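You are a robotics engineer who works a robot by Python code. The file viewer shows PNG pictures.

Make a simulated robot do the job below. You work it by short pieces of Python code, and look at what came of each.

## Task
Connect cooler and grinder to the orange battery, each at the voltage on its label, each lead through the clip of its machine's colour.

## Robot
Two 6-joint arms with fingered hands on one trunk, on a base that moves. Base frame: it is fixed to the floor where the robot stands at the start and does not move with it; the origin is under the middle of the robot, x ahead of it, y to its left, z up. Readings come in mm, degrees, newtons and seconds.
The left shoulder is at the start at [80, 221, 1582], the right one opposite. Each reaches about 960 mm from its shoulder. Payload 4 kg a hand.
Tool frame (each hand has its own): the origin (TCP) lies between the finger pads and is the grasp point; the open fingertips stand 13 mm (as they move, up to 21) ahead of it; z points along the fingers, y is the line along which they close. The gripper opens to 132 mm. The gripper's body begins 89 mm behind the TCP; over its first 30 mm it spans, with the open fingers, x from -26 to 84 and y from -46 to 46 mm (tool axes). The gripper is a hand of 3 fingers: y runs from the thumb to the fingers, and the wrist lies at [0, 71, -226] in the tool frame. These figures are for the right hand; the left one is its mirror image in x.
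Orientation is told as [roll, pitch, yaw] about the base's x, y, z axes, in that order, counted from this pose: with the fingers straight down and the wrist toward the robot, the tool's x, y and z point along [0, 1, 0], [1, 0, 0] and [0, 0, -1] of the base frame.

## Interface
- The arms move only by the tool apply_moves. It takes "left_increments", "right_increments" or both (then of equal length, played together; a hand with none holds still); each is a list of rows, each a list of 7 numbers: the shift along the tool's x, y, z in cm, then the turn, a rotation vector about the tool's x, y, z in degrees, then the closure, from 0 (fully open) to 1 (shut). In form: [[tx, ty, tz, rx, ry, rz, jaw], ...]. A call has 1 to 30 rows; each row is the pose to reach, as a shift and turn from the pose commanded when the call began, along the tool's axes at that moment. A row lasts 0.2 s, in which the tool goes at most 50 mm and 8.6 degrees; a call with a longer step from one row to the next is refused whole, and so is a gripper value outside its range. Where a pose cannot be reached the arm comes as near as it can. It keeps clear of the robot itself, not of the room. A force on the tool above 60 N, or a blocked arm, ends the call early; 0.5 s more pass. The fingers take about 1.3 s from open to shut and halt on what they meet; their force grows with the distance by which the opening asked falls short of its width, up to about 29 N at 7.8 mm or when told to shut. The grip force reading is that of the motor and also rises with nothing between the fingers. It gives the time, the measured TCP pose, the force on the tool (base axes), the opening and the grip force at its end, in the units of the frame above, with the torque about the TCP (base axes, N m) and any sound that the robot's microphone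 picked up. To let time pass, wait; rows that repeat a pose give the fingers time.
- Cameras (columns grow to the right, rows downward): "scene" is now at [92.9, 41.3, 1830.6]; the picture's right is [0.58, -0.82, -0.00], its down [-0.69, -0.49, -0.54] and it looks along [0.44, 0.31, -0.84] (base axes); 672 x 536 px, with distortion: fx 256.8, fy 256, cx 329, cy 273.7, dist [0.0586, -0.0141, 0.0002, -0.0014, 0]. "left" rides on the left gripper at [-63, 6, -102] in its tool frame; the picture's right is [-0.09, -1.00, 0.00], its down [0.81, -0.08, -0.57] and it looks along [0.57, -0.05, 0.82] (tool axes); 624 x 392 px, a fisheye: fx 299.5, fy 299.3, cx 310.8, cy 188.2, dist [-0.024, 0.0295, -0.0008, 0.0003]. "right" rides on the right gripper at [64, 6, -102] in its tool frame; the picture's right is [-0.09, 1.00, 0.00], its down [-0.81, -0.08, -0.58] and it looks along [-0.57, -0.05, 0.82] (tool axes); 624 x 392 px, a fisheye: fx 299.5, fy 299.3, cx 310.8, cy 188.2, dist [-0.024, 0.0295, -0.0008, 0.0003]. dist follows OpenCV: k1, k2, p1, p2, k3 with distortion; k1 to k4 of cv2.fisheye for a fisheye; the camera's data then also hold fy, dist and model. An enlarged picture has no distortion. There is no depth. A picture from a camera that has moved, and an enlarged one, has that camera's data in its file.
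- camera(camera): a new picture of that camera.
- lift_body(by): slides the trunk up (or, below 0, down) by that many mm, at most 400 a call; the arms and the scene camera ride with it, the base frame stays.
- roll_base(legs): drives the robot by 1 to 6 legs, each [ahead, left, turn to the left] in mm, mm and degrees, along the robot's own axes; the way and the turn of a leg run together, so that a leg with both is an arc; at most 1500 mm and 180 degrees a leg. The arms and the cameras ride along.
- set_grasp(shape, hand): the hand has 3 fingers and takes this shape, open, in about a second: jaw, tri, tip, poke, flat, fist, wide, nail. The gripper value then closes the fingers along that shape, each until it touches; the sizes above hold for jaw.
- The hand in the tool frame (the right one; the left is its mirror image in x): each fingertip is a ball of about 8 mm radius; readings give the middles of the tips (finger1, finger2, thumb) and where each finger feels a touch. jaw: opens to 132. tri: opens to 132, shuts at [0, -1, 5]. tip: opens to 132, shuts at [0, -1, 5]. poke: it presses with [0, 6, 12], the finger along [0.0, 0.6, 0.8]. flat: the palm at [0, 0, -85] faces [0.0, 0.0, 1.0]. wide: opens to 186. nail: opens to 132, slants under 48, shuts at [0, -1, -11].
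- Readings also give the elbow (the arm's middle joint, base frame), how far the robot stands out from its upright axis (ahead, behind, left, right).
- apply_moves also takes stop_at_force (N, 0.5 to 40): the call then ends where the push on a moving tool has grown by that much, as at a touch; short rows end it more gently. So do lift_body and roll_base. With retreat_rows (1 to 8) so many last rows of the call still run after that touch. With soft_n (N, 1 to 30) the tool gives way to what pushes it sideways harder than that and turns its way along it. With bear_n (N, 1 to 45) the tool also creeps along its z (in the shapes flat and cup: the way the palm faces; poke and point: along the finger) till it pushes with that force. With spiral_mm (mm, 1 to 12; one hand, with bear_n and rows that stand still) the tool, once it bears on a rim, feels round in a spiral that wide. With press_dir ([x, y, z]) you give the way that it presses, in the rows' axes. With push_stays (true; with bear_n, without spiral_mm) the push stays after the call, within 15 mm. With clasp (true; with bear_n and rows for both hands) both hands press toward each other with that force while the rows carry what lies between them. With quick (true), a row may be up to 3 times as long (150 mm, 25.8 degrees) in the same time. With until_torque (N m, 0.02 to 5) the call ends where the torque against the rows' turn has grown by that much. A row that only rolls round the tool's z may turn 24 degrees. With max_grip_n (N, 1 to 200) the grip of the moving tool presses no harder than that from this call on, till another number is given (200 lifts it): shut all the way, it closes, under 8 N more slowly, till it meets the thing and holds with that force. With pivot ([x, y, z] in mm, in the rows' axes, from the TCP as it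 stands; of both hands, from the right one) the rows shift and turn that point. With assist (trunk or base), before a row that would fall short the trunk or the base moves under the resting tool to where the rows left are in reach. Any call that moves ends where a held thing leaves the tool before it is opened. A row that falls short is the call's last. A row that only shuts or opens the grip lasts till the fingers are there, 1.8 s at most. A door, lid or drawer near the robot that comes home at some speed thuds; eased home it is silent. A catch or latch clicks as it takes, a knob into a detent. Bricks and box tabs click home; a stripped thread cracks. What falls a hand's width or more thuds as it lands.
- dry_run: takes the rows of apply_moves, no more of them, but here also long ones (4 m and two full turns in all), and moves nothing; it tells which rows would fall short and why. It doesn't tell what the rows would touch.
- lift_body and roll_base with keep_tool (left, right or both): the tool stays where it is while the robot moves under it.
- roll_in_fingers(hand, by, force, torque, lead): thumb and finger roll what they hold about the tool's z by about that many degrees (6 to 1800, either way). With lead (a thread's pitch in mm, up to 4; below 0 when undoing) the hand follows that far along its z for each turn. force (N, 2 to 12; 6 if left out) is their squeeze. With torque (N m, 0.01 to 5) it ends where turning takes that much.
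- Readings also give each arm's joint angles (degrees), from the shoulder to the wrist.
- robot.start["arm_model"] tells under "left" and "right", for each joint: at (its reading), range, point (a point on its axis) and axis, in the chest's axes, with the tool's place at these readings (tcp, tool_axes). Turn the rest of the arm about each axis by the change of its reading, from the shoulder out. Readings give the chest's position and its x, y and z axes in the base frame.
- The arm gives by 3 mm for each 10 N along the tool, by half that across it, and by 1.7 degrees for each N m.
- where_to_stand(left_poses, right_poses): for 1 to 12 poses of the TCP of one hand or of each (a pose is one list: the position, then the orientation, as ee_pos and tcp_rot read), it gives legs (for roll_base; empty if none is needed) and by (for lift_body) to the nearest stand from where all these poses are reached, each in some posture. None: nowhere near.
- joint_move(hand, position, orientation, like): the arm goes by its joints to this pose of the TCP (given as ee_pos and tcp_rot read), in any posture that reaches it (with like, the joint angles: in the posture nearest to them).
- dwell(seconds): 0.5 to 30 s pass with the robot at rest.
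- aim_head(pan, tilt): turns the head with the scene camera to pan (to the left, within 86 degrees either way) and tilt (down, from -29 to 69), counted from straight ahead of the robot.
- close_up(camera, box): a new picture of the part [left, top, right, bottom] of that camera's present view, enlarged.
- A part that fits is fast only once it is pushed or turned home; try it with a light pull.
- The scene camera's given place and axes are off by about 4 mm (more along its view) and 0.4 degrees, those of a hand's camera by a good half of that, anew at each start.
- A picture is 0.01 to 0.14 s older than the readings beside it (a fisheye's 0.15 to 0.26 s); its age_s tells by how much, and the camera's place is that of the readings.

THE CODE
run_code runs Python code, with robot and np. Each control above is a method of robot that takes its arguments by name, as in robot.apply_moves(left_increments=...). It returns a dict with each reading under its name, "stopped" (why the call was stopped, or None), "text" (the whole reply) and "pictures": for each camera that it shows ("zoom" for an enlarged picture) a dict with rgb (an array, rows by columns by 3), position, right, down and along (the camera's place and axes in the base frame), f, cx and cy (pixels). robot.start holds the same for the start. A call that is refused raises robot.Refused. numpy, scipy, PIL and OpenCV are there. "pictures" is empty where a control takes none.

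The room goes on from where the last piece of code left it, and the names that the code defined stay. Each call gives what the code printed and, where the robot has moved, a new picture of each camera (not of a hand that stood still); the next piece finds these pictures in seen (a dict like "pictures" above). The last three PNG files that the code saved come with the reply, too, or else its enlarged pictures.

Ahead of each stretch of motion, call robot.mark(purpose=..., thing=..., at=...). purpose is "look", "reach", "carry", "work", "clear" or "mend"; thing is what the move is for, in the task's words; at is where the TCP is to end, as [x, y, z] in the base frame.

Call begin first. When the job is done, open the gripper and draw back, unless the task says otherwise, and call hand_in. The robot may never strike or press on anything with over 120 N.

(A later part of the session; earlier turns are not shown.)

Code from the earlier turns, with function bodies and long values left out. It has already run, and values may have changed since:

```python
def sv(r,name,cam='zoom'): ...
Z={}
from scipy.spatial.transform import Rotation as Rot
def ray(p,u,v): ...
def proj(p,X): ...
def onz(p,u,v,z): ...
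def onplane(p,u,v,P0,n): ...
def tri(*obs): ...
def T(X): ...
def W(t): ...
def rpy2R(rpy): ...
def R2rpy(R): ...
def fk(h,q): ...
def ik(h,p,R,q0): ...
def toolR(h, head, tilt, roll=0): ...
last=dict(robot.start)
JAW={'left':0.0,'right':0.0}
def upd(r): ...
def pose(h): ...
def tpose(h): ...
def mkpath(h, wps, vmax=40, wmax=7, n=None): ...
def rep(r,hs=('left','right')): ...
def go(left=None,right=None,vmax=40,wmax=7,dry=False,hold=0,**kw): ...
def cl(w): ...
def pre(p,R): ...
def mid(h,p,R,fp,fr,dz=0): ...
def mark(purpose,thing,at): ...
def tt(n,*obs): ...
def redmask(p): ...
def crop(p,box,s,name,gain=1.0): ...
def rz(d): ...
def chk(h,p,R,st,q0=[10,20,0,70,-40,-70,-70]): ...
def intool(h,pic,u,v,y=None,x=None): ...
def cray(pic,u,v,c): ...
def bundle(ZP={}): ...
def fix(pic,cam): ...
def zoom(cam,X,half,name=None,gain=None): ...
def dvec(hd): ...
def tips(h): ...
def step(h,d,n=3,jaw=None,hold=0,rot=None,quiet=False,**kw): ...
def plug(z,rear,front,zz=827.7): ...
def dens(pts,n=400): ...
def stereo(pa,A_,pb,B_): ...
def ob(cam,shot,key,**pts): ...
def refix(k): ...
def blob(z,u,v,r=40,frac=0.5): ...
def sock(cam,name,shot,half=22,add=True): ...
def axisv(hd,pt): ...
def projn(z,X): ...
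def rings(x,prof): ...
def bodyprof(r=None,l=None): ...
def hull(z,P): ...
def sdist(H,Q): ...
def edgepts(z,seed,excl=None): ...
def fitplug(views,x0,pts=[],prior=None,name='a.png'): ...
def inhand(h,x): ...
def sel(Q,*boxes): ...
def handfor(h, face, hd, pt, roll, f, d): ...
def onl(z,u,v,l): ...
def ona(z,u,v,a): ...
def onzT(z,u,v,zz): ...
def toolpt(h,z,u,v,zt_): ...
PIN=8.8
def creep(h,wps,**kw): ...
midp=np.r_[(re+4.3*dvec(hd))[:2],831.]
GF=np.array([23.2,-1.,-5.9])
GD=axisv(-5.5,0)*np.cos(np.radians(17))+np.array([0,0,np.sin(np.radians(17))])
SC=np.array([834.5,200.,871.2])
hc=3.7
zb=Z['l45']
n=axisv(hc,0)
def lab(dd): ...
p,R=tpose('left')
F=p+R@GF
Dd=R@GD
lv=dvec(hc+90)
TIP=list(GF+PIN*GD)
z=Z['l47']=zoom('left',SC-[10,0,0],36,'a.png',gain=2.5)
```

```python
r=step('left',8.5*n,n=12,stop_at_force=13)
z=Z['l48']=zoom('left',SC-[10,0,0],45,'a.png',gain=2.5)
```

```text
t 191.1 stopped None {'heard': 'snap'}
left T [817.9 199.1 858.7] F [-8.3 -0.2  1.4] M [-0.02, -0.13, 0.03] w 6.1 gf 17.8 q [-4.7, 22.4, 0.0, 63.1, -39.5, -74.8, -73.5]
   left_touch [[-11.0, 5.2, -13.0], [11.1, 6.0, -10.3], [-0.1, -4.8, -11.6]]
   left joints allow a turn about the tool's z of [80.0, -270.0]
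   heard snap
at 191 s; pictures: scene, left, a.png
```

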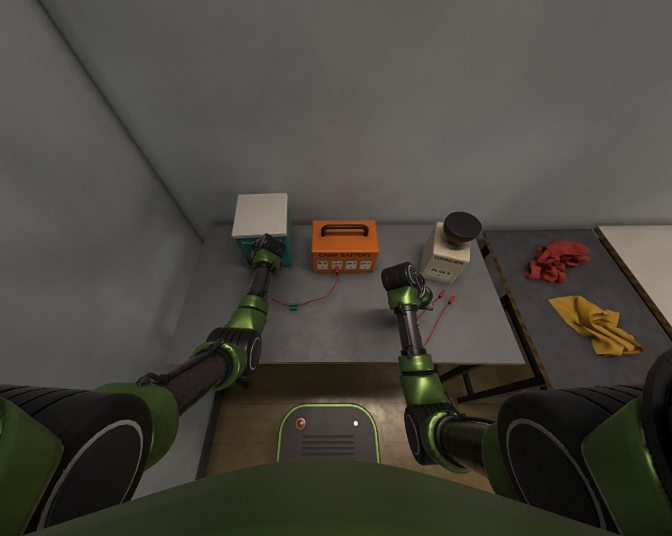

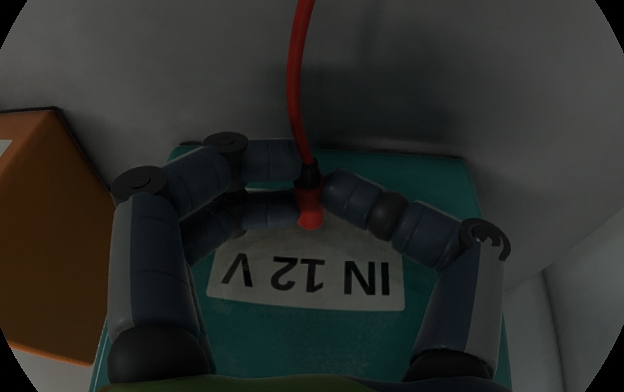

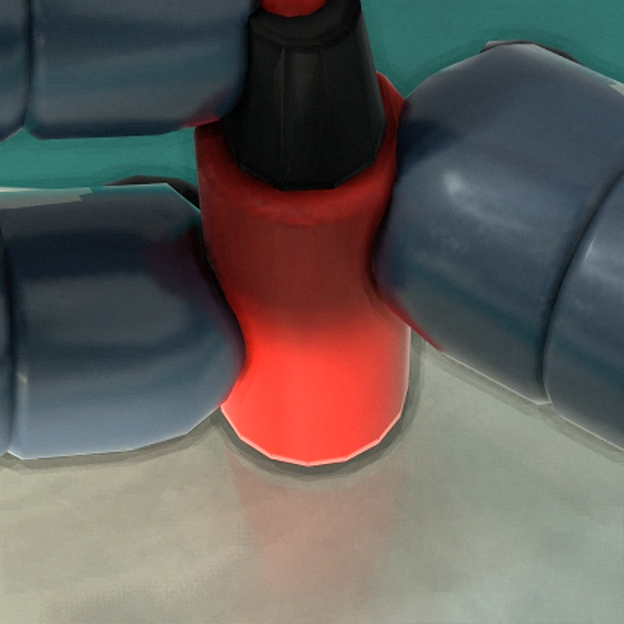

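```python
r=step('left',-4.6*n,n=6,hold=3)
z=Z['l49']=zoom('left',SC-[10,0,0],45,'a.png',gain=2.5)
Z['s19']=zoom('scene',[665,95,840],20,'b.png')
```

```text
t 193.0 stopped None {}
left T [816.  200.2 859.3] F [1.8 0.  0.4] M [-0.02, 0.04, -0.01] w 6.0 gf 18.3 q [-4.7, 22.0, 0.0, 64.1, -39.4, -75.0, -73.8]
   left_mean force [0.78, 1.07, -0.08]
   left_touch [[-9.9, 4.6, -12.9], [11.2, 6.5, -9.6], [-0.4, -4.8, -11.8]]
   right_mean force [-0.1, 0.11, 0.17]
   left joints allow a turn about the tool's z of [80.0, -270.0]
at 193 s; pictures: scene, a.png, b.png
```

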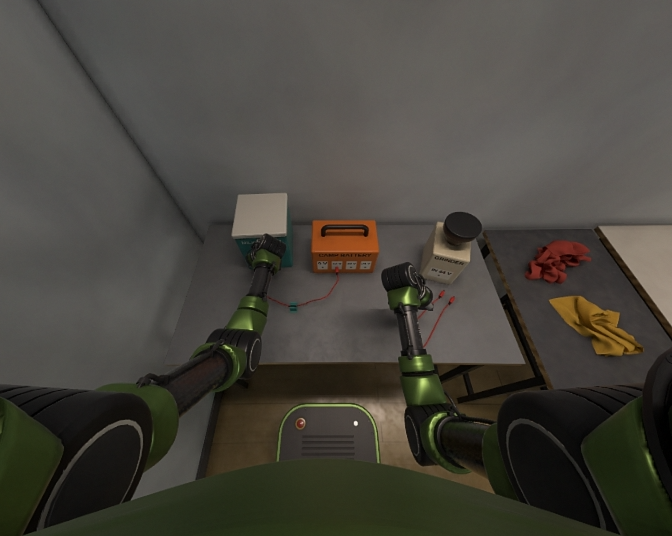

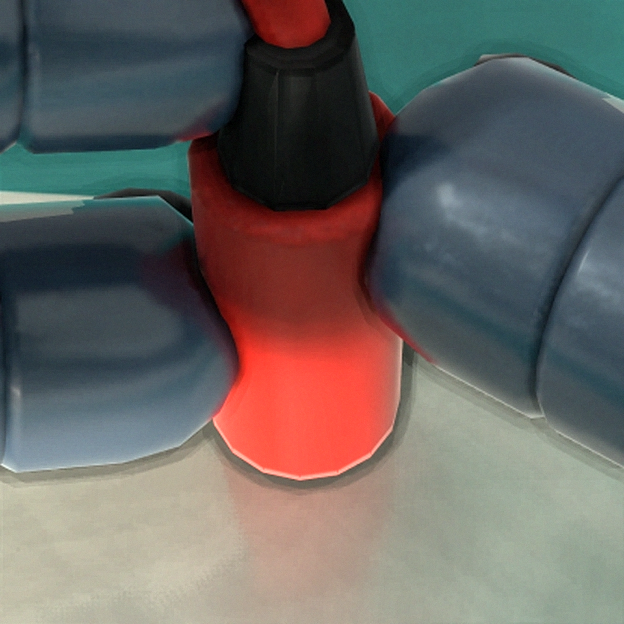

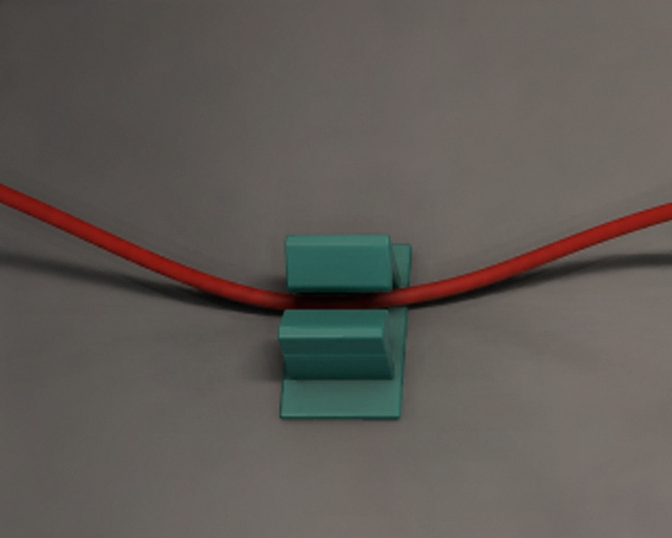

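```python
r=step('left',-1.0*n,n=2,hold=3)
z=Z['l50']=zoom('left',SC-[10,0,0],45,'a.png',gain=2.5)
```

```text
t 194.1 stopped None {}
left T [815.7 199.9 859.6] F [ 6.5  2.3 -1.5] M [-0.04, 0.07, 0.02] w 5.9 gf 18.4 q [-4.8, 21.9, 0.0, 64.4, -39.4, -75.3, -73.9]
   left_mean force [3.3, 4.1, -0.08]
   left_touch [[-10.8, 5.3, -13.5], [10.9, 5.2, -10.0], [-0.1, -4.8, -11.6]]
   right_mean force [0.15, -0.21, -0.01]
   left joints allow a turn about the tool's z of [80.0, -270.0]
at 194 s; pictures: scene, a.png
```

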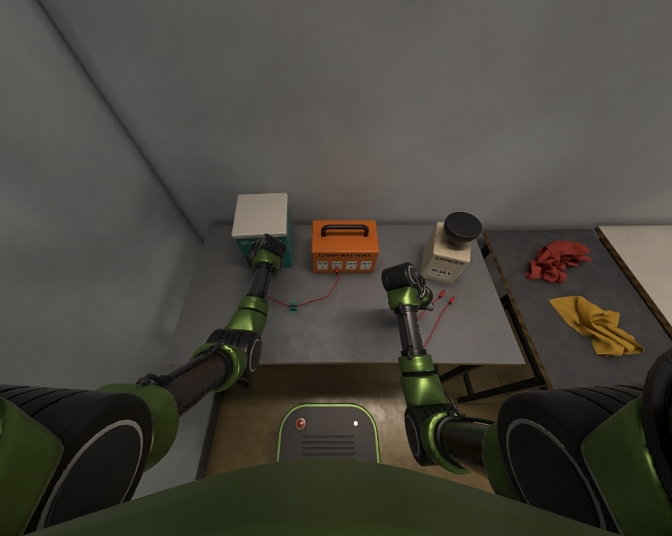

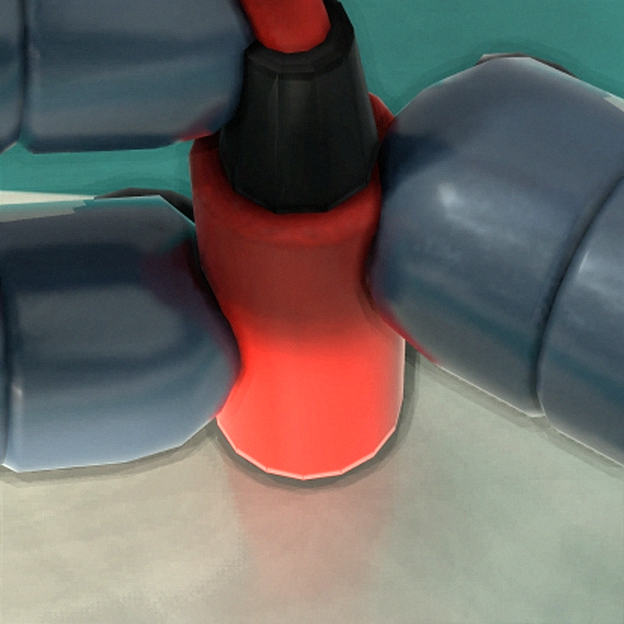

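```python
mark('clear',"cooler's lead",[570,330,960])
r=step('left',1.3*n,n=1,jaw=cl(28),hold=1,quiet=True)
p0,R_0=tpose('left')
wl=[(p0-26*R_0[:,2],None,None),(p0+[-70,20,70],None,None),([570,330,960],toolR('left',5,22),None)]
r=go(left=wl,vmax=30,wmax=6)
Z['s20']=zoom('scene',[740,70,850],62,'a.png')
mark('reach',"grinder's lead, battery plug",[702,-468,819])
r=upd(robot.roll_base(legs=[[0,-178,0]]));rep(r);print(r['robot x, y, heading'],T(np.r_[r['robot x, y, heading'][:2],0]),r['chest position'])
Z['s21']=zoom('scene',[620,-390,830],62,'b.png')
```

```text
t 198.4 stopped None {}
left T [571.8 328.8 959.4] F [-0.3  0.7 -0.6] M [0.02, 0.05, -0.02] w 28.2 gf 0.1 q [14.1, -16.3, 0.0, 123.7, -36.4, -81.1, -93.8]
   left joints allow a turn about the tool's z of [40.0, -50.0]
t 200.4 stopped None {}
left T [570.9 148.9 960.8] F [0.  0.6 0.4] M [0.02, 0.01, 0.02] w 28.2 gf 0.1 q [14.1, -16.3, 0.0, 123.7, -36.5, -81.2, -93.7]
right T [ 619.3 -480.   916. ] F [ 0.3 -0.4  0. ] M [0.03, -0.02, -0.01] w 28.7 gf 0.0 q [-4.8, -1.3, 0.0, 104.3, -42.0, -104.7, -77.4]
[239.2, -95.1, 33.1] [ 147.3 -211.1    0. ] [242.0, -94.8, 1472.8]
at 200 s; pictures: scene, right, left, a.png, b.png
```

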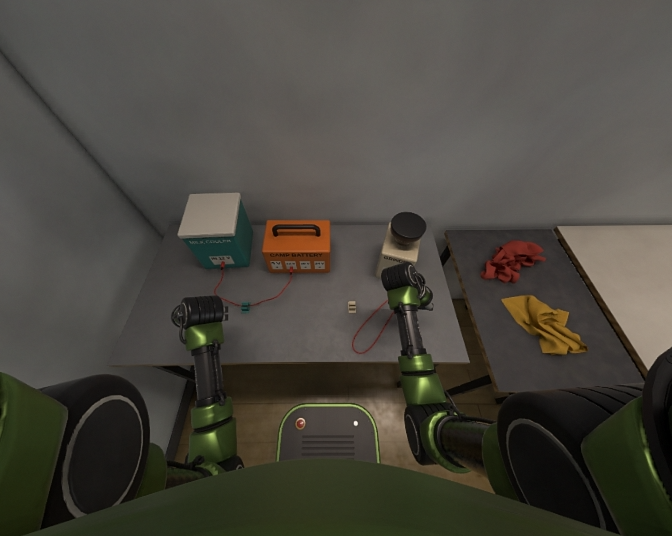

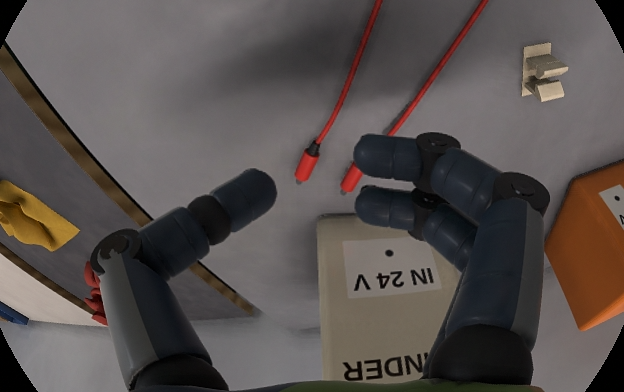

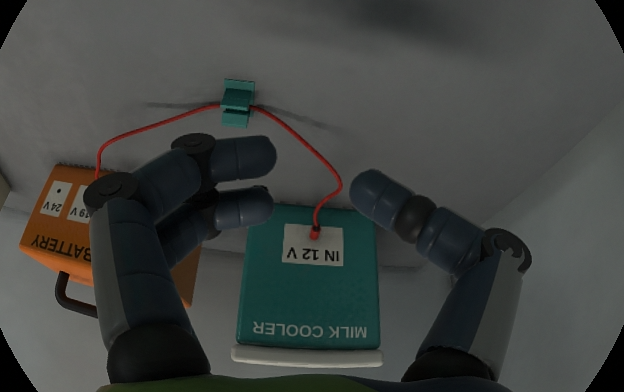

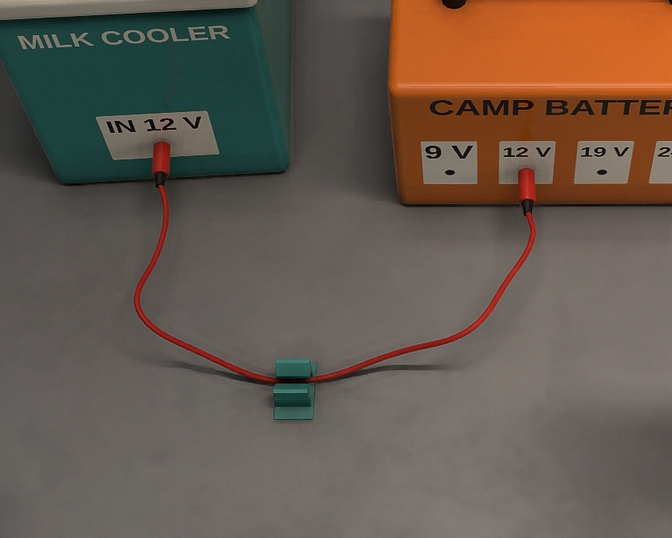

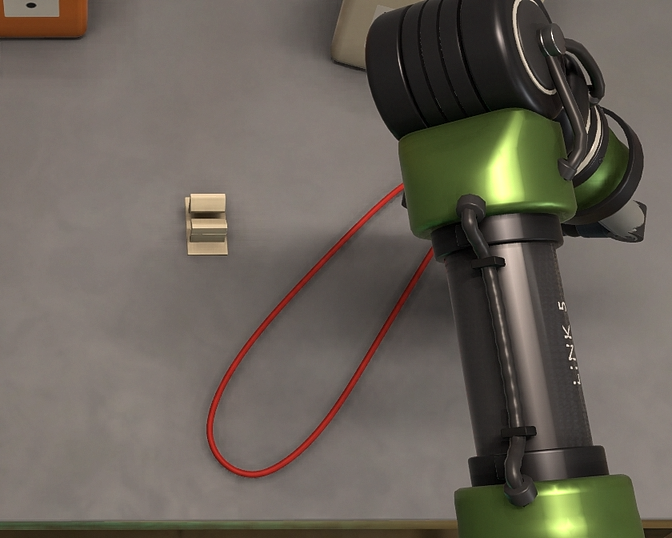

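```python
import inspect
st=(147,-211,0,1473)
print(tpose('right'),JAW, last['right_joint angles'])
z1=zoom('scene',[660,-380,826],110,'a.png')
z2=zoom('right',[695,-485,826],70,'b.png')
z3=zoom('scene',[695,-485,826],30,'c.png')
```

```text
(array([ 619.3, -480. ,  916. ]), array([[-1. ,  0.3,  0.2],
       [ 0.3,  1. , -0. ],
       [-0.2,  0. , -1. ]])) {'left': 0.7878787878787878, 'right': 0.7727272727272727} [-4.8, -1.3, 0.0, 104.3, -42.0, -104.7, -77.4]
at 200 s; pictures: a.png, b.png, c.png
```

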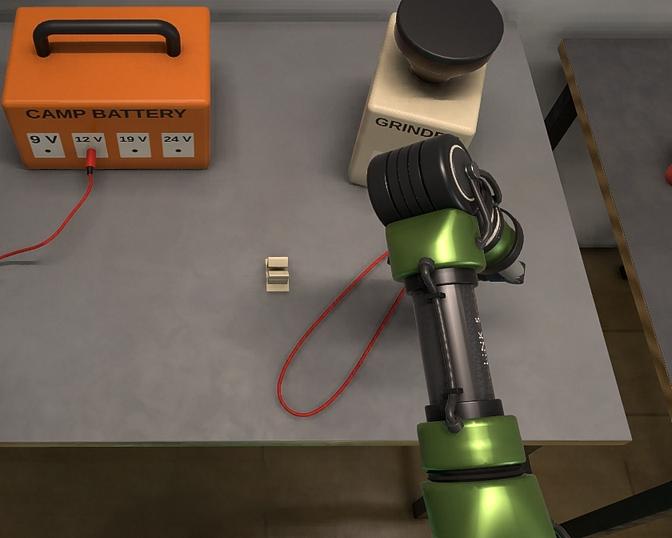

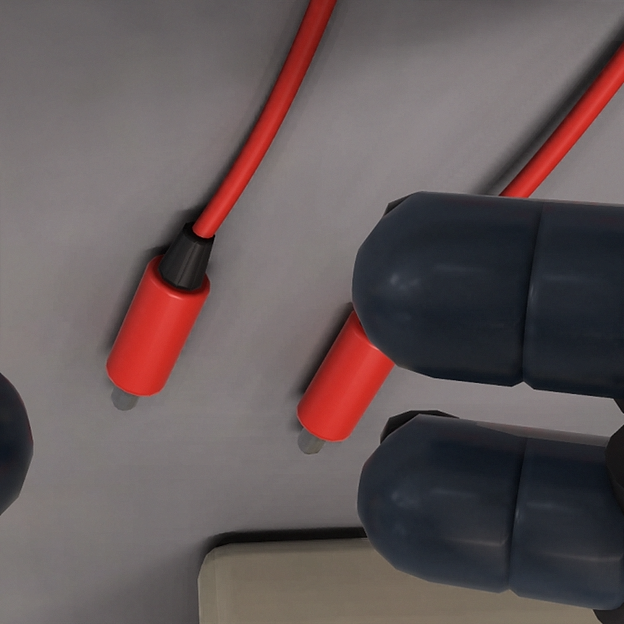

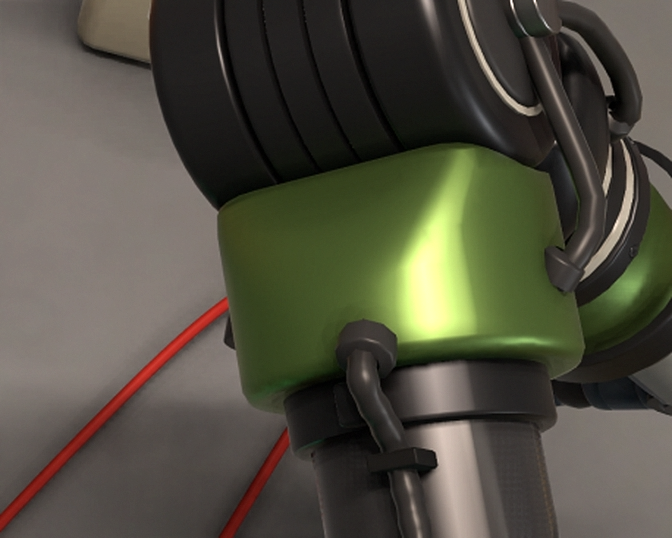

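```python
np.set_printoptions(precision=1,suppress=True)
zz=826.3
print('p2');a2,b2,h2=plug(z2,(183,277),(133,385),zz)
print('p2 pin',onzT(z2,122,403,zz),'relief',onzT(z2,204,229,zz))
print('p1 front',onzT(z2,321,428,zz),'pin',onzT(z2,309,446,zz))
print('p1 edges',onzT(z2,300,405,zz),onzT(z2,353,312,zz),onzT(z2,350,433,zz),onzT(z2,393,363,zz))
print('p2 edges',onzT(z2,108,362,zz),onzT(z2,150,262,zz),onzT(z2,166,385,zz),onzT(z2,209,288,zz))
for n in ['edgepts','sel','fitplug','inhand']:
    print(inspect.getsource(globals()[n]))
print(GF,GD)
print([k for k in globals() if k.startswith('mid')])
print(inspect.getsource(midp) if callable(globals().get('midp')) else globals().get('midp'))
```

```text
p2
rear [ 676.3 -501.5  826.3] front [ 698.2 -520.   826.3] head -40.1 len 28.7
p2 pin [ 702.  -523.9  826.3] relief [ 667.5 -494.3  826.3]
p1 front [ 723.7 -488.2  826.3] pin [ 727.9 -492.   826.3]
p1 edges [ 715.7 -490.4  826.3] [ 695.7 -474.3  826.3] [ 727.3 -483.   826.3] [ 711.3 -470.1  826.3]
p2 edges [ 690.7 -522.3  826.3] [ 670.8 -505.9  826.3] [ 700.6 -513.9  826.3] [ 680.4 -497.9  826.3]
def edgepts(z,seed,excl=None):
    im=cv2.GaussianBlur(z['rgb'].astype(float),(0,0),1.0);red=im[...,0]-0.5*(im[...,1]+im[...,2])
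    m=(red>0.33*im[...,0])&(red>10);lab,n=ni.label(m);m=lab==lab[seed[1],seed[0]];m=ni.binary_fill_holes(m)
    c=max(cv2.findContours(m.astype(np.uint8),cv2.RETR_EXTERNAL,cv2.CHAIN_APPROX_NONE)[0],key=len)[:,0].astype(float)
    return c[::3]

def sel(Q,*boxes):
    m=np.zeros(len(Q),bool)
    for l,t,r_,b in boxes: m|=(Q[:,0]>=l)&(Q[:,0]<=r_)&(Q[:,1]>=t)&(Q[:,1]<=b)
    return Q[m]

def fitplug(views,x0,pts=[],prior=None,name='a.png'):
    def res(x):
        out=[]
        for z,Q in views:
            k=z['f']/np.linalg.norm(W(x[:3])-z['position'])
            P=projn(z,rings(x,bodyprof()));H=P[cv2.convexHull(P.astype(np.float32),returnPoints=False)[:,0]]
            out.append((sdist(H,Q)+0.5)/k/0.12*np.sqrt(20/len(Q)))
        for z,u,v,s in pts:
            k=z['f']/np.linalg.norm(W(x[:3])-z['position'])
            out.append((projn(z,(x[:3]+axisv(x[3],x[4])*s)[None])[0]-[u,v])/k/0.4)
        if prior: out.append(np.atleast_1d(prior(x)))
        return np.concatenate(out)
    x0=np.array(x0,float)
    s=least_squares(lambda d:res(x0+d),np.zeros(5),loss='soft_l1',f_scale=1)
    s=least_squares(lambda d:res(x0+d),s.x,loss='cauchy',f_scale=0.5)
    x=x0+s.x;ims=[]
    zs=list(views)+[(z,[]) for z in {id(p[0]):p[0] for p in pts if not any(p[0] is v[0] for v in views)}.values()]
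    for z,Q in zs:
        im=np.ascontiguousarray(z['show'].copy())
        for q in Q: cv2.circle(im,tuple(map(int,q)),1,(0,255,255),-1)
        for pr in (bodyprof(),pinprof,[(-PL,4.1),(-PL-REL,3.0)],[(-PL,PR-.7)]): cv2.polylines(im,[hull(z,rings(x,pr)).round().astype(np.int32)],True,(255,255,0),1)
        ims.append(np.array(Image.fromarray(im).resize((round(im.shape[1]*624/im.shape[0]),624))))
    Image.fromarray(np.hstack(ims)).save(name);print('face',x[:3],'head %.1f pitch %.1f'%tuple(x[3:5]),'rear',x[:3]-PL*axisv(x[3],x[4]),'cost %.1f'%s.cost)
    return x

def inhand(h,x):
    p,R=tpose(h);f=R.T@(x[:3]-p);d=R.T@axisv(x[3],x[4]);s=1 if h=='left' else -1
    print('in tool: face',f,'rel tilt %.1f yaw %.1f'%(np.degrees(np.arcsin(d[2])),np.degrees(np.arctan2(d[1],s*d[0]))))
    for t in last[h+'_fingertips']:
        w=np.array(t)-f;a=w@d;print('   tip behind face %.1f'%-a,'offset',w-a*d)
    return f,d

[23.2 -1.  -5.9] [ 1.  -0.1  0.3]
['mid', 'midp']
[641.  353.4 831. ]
at 200 s; pictures: none, as the robot has not moved
```

```python
Q=edgepts(z2,(160,330))
Q2=sel(Q,(100,285,215,400),(135,255,158,300))
x2=fitplug([(z2,Q2)],[697.5,-519.5,826.3,-40,0],prior=lambda x:[(x[2]-826.1)/0.1,x[4]/1.0],name='a.png')
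Q=edgepts(z2,(335,390))
Q1=sel(Q,(290,325,347,450),(340,375,385,450))
x1=fitplug([(z2,Q1)],[723,-487.5,826.3,-40,0],prior=lambda x:[(x[2]-826.1)/0.1,x[4]/1.0],name='b.png')
z4=zoom('right',[730,-440,826],190,'c.png')
print(last['right_fingertips'])
```

```text
face [ 696.1 -518.9  826.1] head -39.8 pitch 0.0 rear [ 675.6 -501.8  826.1] cost 11.9
face [ 722.  -487.5  826.1] head -39.1 pitch -0.2 rear [ 701.3 -470.6  826.2] cost 3.7
[[12.3, 22.9, -9.4], [-11.6, 22.9, -10.3], [0.4, -24.4, -11.7]]
at 200 s; pictures: a.png, b.png, c.png
```

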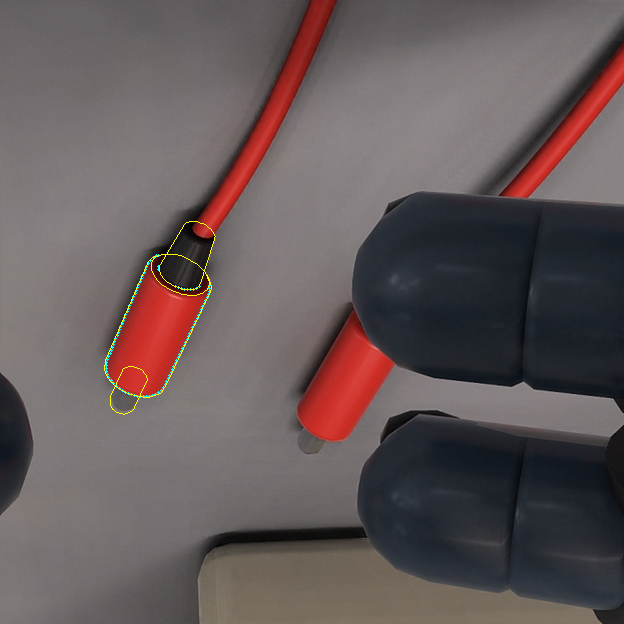

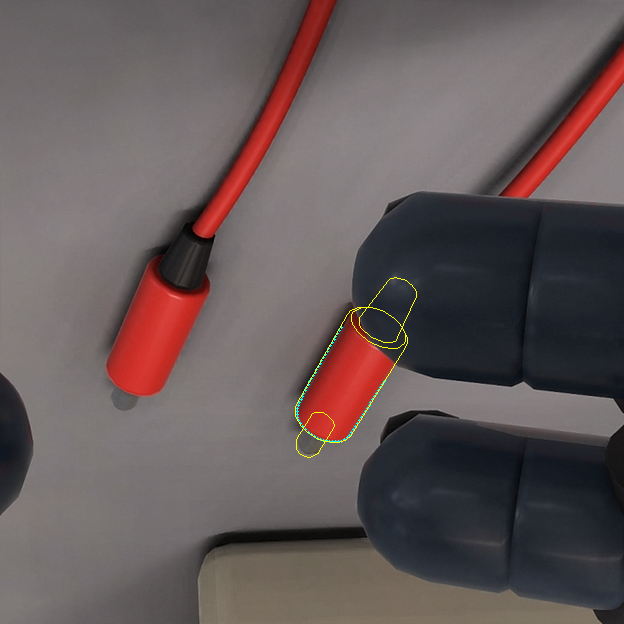

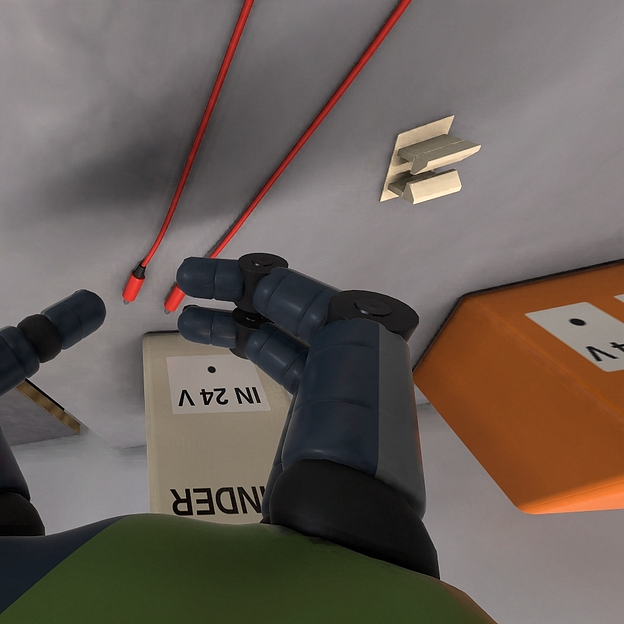

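```python
g1=onzT(z4,150,332,819.7);g2=onzT(z4,180,330,819.7);g3=onzT(z2,230,545,819.7);g4=onzT(z2,360,537,819.7);print(g1,g2,g3,g4)
n_=dvec(-18);gs=np.array([768.8,-461.3,870.6])
print('socket on face plane',T(onplane(z4,211,370,W(gs),W(n_))))
hd1=-39.1;rear1=np.array([701.3,-470.6,826.2])
R=toolR('right',hd1+2.5,6.5,3);midp=rear1+4.3*dvec(hd1);midp[2]=831;pg=midp+11.8*R[:,2];print(pg)
for c in ([-45,46,-105],[-45,46,-135],[-28,50,-60],[-50,71+30,-226]):
    X=pg+R@np.array(c);print(c,X,'to face',((gs-X)@n_).round(1))
print(chk('right',pg,R,st))
go(right=[(pg+[-6,4,40],R,cl(22)),(pg+[0,0,18],R,cl(22))],vmax=25,dry=True)
```

```text
[ 757.2 -518.   819.7] [ 765.9 -487.3  819.7] [ 760.4 -519.8  819.7] [ 768.9 -490.4  819.7]
socket on face plane [ 767.3 -466.1  873. ]
[ 706.1 -473.6  819.3]
[-45, 46, -105] [ 756.4 -460.9  931. ] to face 11.9
[-45, 46, -135] [ 752.7 -460.1  960.7] to face 15.6
[-28, 50, -60] [ 750.8 -448.7  884.6] to face 21.0
[-50, 101, -226] [ 778.4 -416.7 1054.5] to face 4.7
(array([  -2.5,   19.5,    0. ,   62.2,  -32.2, -101.3,  -49.4]), np.float64(0.0), 14, array([ 383.8, -425.4, 1132.9]), array([ 716.7, -411.1, 1046.9]))
7 every row is in reach
right fingertips at the last pose, as now bent (base frame): [[838.0, 17.0, 846.0], [861.0, 16.0, 849.0], [847.0, -30.0, 847.0]]
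at 200 s; pictures: scene
```

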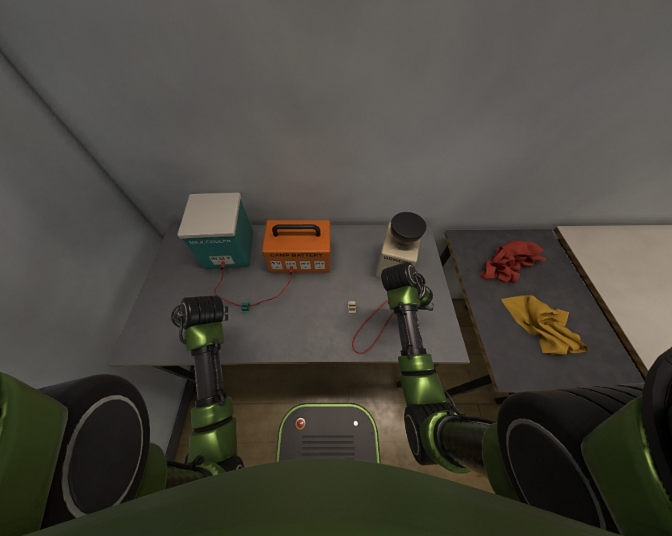

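```python
mark('reach',"grinder's lead, battery plug",pg)
go(right=[(pg+[-14,4,42],R,cl(23)),(pg+[0,0,17],R,cl(23))],vmax=25)
print(tips('right'))
z5=zoom('right',midp+[5,-5,0],70,'a.png')
z6=zoom('scene',[760,-460,950],70,'b.png')
```

```text
t 202.3 stopped None {}
right T [ 705.1 -471.3  833.8] F [-1.1  0.4  0. ] M [-0.03, 0.02, 0.0] w 23.7 gf 0.1 q [-2.8, 18.4, 0.0, 66.6, -32.5, -104.2, -51.1]
   right joints allow a turn about the tool's z of [40.0, -110.0]
[array([ 706.4, -447.6,  844.2]), array([ 726.1, -461.9,  845.7]), array([ 691.4, -488. ,  845.4])]
at 202 s; pictures: scene, right, a.png, b.png
```

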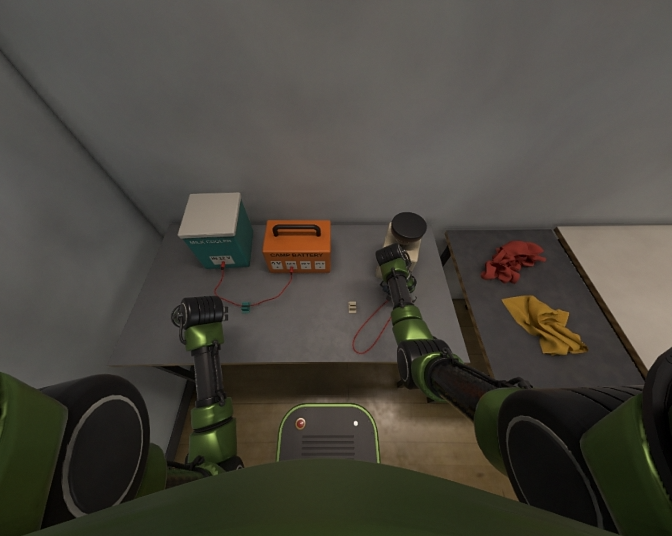

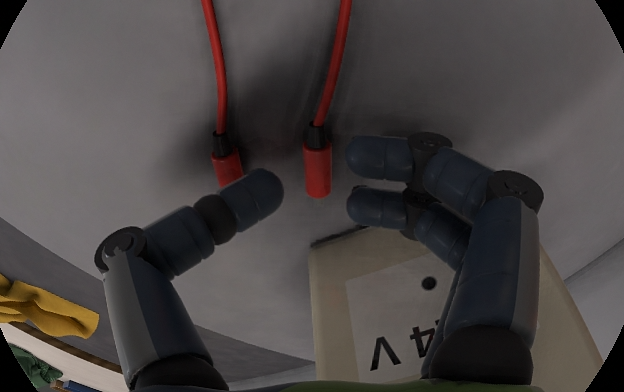

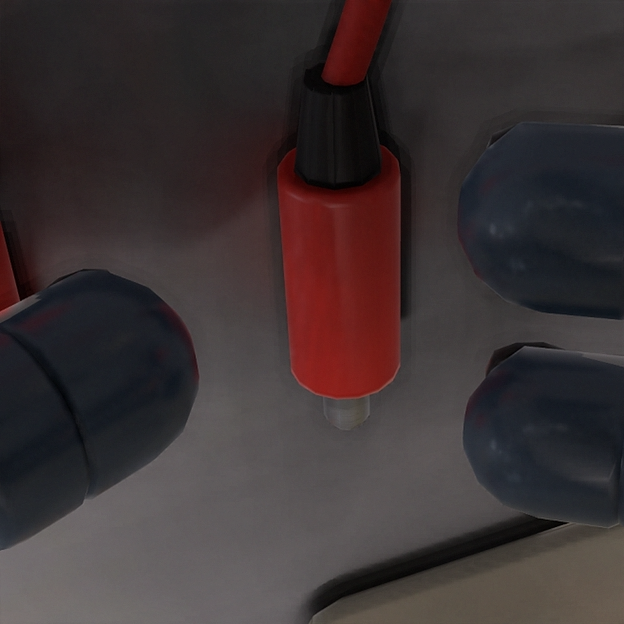

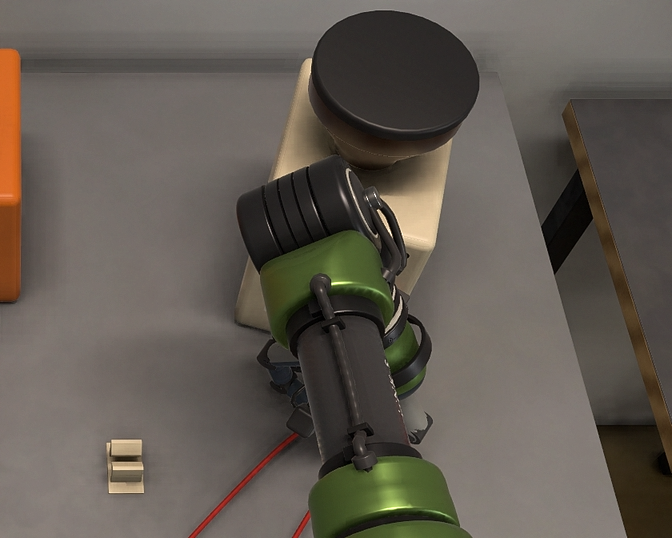

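```python
Q=edgepts(z5,(340,300))
Qa=sel(Q,(270,170,296,400),(385,165,410,400),(296,370,385,410))
x1=fitplug([(z5,Qa)],[722,-487.5,826.2,-39,0],prior=lambda x:[(x[2]-826.1)/0.1,x[4]/1.0],name='a.png')
x1b=fitplug([(z5,Qa),(z2,Q1)],[722,-487.5,826.2,-39,0],name='b.png')
p,Rm=tpose('right');print('rot err',Rot.from_matrix(R@Rm.T).as_rotvec(degrees=True))
print(last['right_fingertips'],last.get('right_touch'),[k for k in last if 'right' in k])
```

```text
face [ 722.2 -483.6  824. ] head -39.3 pitch -1.7 rear [ 701.5 -466.7  824.8] cost 4.8
face [ 725.2 -485.9  820.5] head -38.8 pitch 2.9 rear [ 704.4 -469.2  819.1] cost 50.4
rot err [-0.  -0.2 -0. ]
[[12.0, 20.3, -10.8], [-12.4, 20.6, -9.6], [-0.4, -21.0, -12.7]] [[10.0, 5.2, -13.3], [-11.6, 6.6, -12.4], [-0.5, -5.5, -13.7]] ['right_ee_pos', 'right_tcp_rot', 'right_ft_force', 'right_moment', 'right_width', 'right_grasp_force', 'right_shape', 'right_fingertips', 'right_joint angles', 'right_elbow', "right joints allow a turn about the tool's z of", 'right_mean force', 'right_touch', 'stopped in row 6 (right hand)']
at 202 s; pictures: a.png, b.png
```

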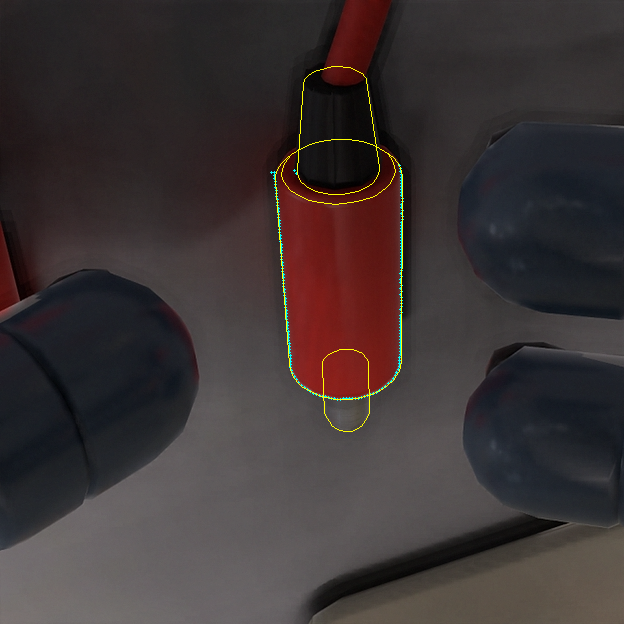

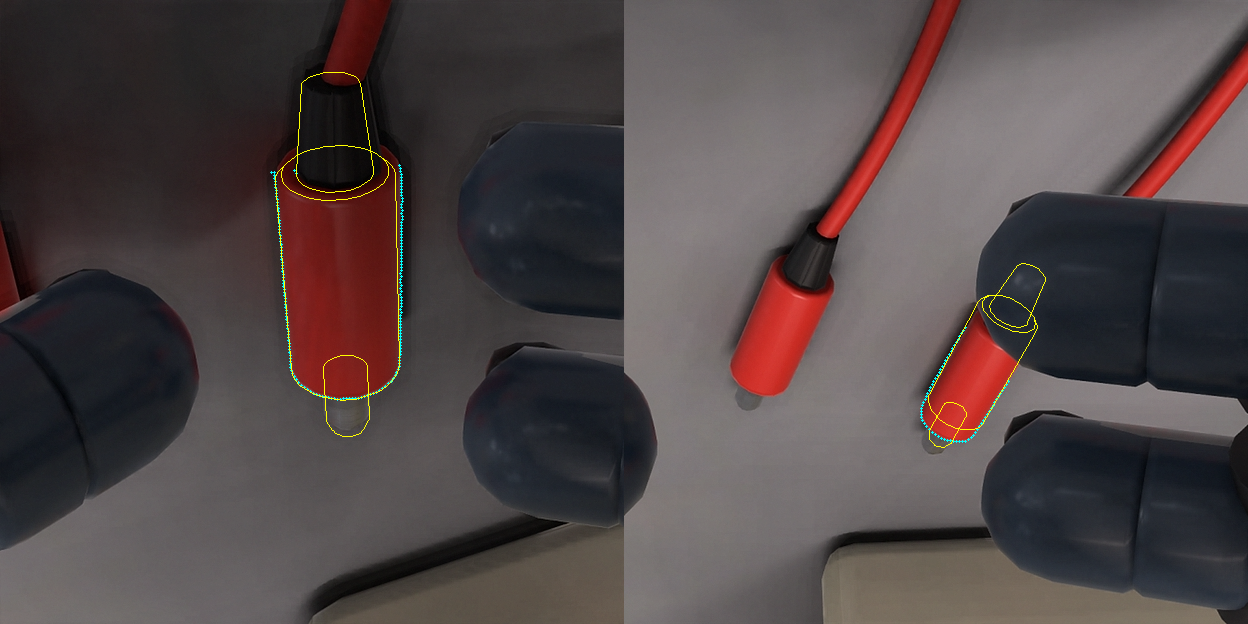

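```python
r=robot.camera(camera='right');print(r['text'][:1500]);upd(r)
print(tpose('right')[0])
z5=zoom('right',midp+[5,-5,0],70,'c.png')
Q=edgepts(z5,(340,300))
print(Q.min(0),Q.max(0))
```

```text
taken
[ 705.1 -471.3  833.8]
[220. 126.] [402. 399.]
at 202 s; pictures: c.png
```

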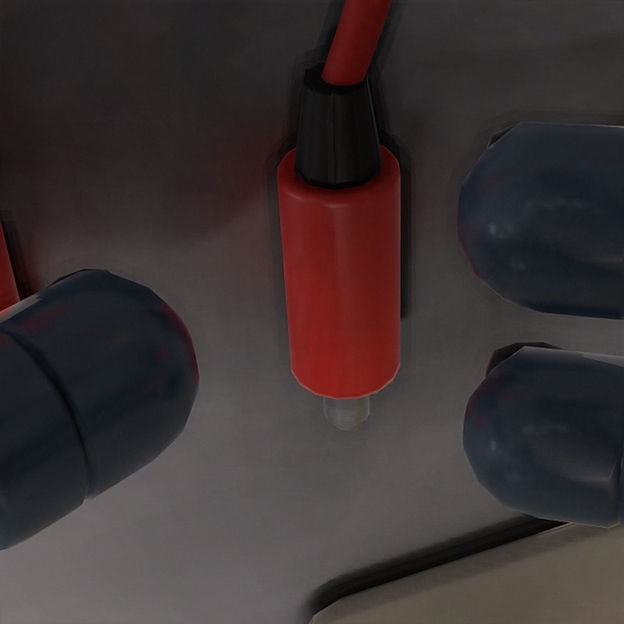

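```python
Qa=sel(Q,(277,200,296,400),(385,165,410,400),(296,370,385,410))
x1=fitplug([(z5,Qa)],[722,-485,826.2,-39,0],prior=lambda x:[(x[2]-826.2)/0.002,x[4]/0.02],name='a.png')
print(onzT(z5,337,171,826.2),onzT(z5,346,372,826.2))
inhand('right',x1)
print(z5['position'],z2['position'])
```

```text
face [ 720.6 -482.5  826.2] head -39.1 pitch 0.0 rear [ 699.9 -465.6  826.2] cost 8.5
[ 700.7 -466.4  826.2] [ 721.5 -483.2  826.2]
in tool: face [-18.2  -0.1   9.7] rel tilt 6.2 yaw -2.5
   tip behind face 33.1 offset [ -2.7  19.  -16.9]
   tip behind face 8.7 offset [ -2.9  20.3 -18.3]
   tip behind face 19.1 offset [ -1.2 -21.7 -20.3]
[772.4  -2.3 933.5] [ 703.5  -84.8 1007.4]
at 202 s; pictures: a.png
```

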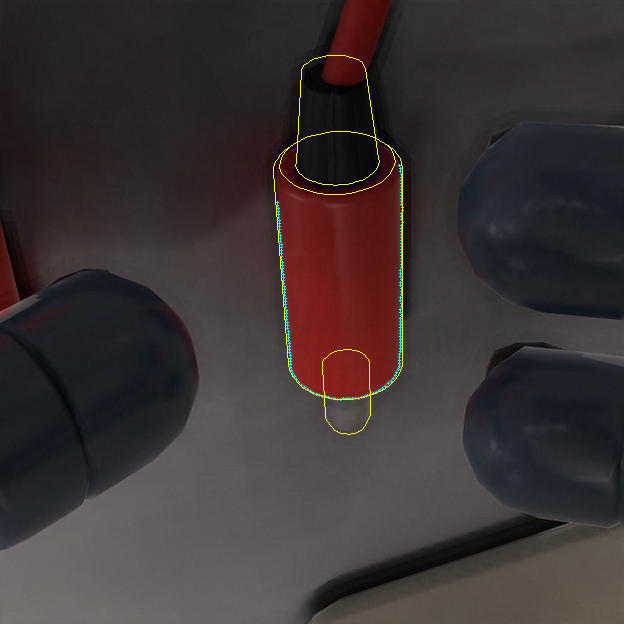

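```python
rear1=np.array([700.8,-466.3,826.2]);midp=rear1+4.1*dvec(hd1);midp[2]=831;pg=midp+11.8*R[:,2]
p,_=tpose('right');d=pg+[0,0,1.5]-p;print(d)
creep('right',[[d[0]*.7,d[1]*.7,-3],[d[0],d[1],-7],[d[0],d[1],-11],d])
step('right',[0,0,0],n=1,hold=4,bear_n=4)
print(tips('right'),last.get('right_touch'))
z6=zoom('right',midp+[5,-5,0],70,'a.png')
```

```text
[  0.3   2.1 -13. ]
t 203.4 stopped None {}
right T [ 706.5 -470.5  822.5] F [-0.1  0.8  1. ] M [0.03, -0.01, -0.02] w 23.7 gf 0.3 q [-3.0, 19.0, 0.0, 63.6, -32.2, -102.2, -49.6]
   right joints allow a turn about the tool's z of [230.0, -110.0]
t 204.6 stopped None {}
right T [ 705.5 -471.1  820. ] F [-1.1 -1.2  4.1] M [-0.06, 0.1, 0.02] w 23.1 gf 0.2 q [-3.0, 19.3, 0.0, 62.8, -32.3, -101.7, -49.3]
   left_mean force [-0.18, 0.07, 0.01]
   right_mean force [0.17, -0.64, 2.13]
   right_touch [None, None, [5.1, -19.0, -1.5]]
   right joints allow a turn about the tool's z of [230.0, -110.0]
[array([ 706.8, -447.3,  830.4]), array([ 726.5, -461.7,  831.9]), array([ 691.6, -486.6,  831.3])] [None, None, [5.1, -19.0, -1.5]]
at 205 s; pictures: scene, right, a.png
```

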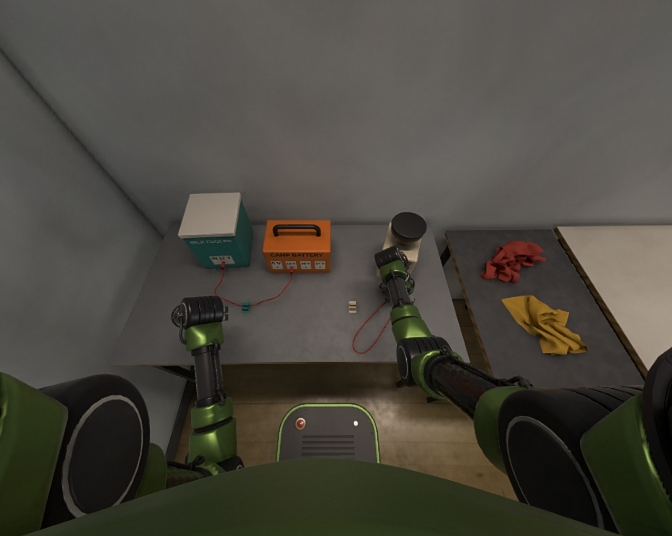

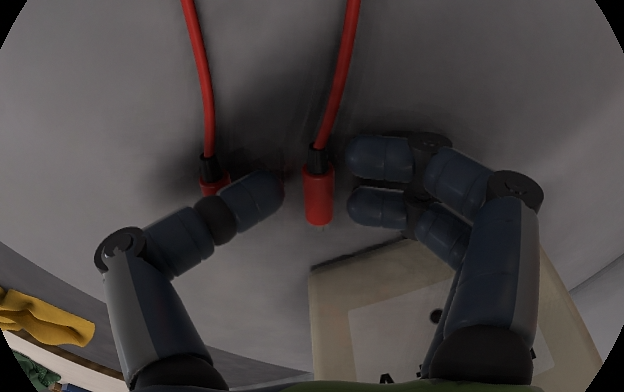

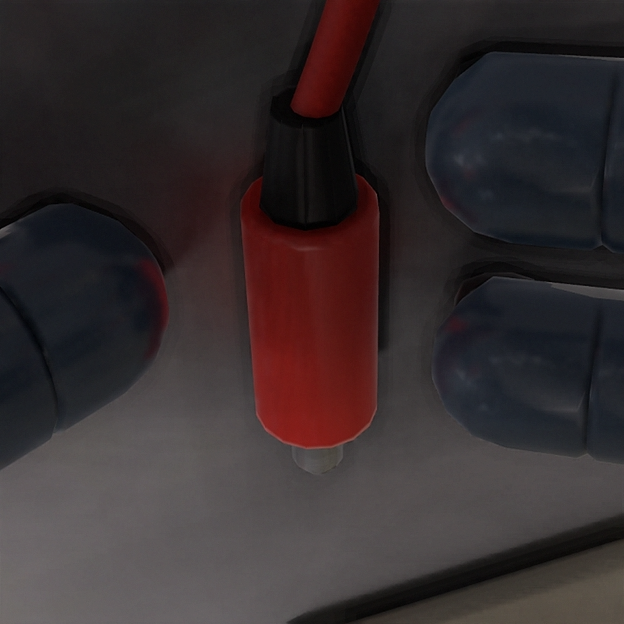

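```python
Q=edgepts(z6,(310,330))
Qa=sel(Q,(235,230,262,440),(368,200,390,440),(262,420,370,460))
x1=fitplug([(z6,Qa),(z5,sel(edgepts(z5,(340,300)),(277,200,296,400),(385,165,410,400),(296,370,385,410)))],[722,-483,826.2,-39,0],prior=lambda x:[x[4]/0.02],name='b.png')
inhand('right',x1)
print(onzT(z6,310,208,826.2),onzT(z6,316,417,826.2))
```

```text
face [ 723.1 -485.   826.3] head -40.1 pitch 0.0 rear [ 702.6 -467.8  826.3] cost 44.6
in tool: face [-23.   -0.4  -3.7] rel tilt 6.3 yaw -3.5
   tip behind face 36.8 offset [-1.5 18.5 -3. ]
   tip behind face 12.4 offset [-1.7 20.3 -4.5]
   tip behind face 23.1 offset [  0.6 -21.2  -6.1]
[ 703.  -468.3  826.2] [ 724.4 -486.1  826.2]
at 205 s; pictures: b.png
```

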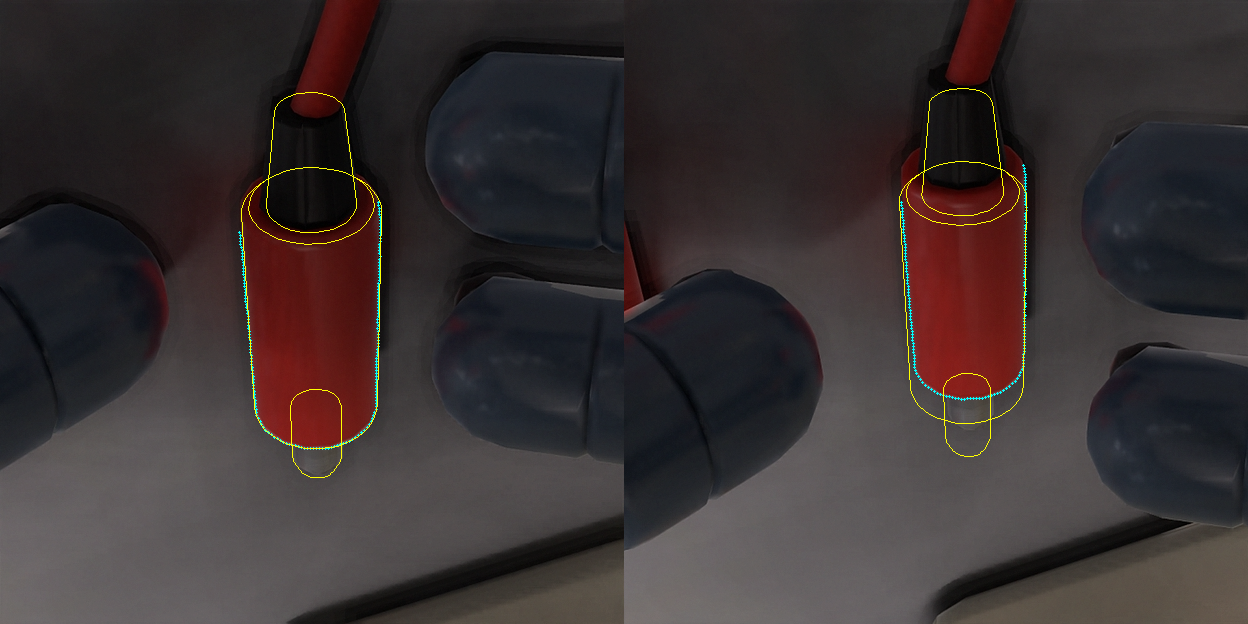

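```python
step('right',0.9*dvec(hd1),n=1,jaw=1,hold=6,max_grip_n=5,bear_n=6)
print(tips('right'),last['right_fingertips'],last.get('right_touch'))
z7=zoom('right',midp+[5,-5,0],70,'a.png')
```

```text
t 207.6 stopped None {}
right T [ 708.1 -470.6  818.9] F [-1.3 -0.3  6.1] M [0.0, 0.0, 0.01] w 7.4 gf 4.9 q [-2.9, 19.6, 0.0, 62.0, -32.1, -101.3, -49.1]
   left_mean force [-0.03, -0.06, 0.05]
   right_mean force [-0.42, -1.31, 5.67]
   right_touch [[11.1, 5.8, -8.7], [-10.8, 5.3, -8.9], [2.2, -6.5, -6.3]]
   right joints allow a turn about the tool's z of [230.0, -110.0]
[array([ 703.4, -454.3,  828.4]), array([ 723.1, -468.3,  831.8]), array([ 699.3, -479.3,  831.1])] [[12.4, 10.8, -10.4], [-12.0, 11.4, -11.1], [0.4, -11.6, -12.9]] [[11.1, 5.8, -8.7], [-10.8, 5.3, -8.9], [2.2, -6.5, -6.3]]
at 208 s; pictures: scene, right, a.png
```

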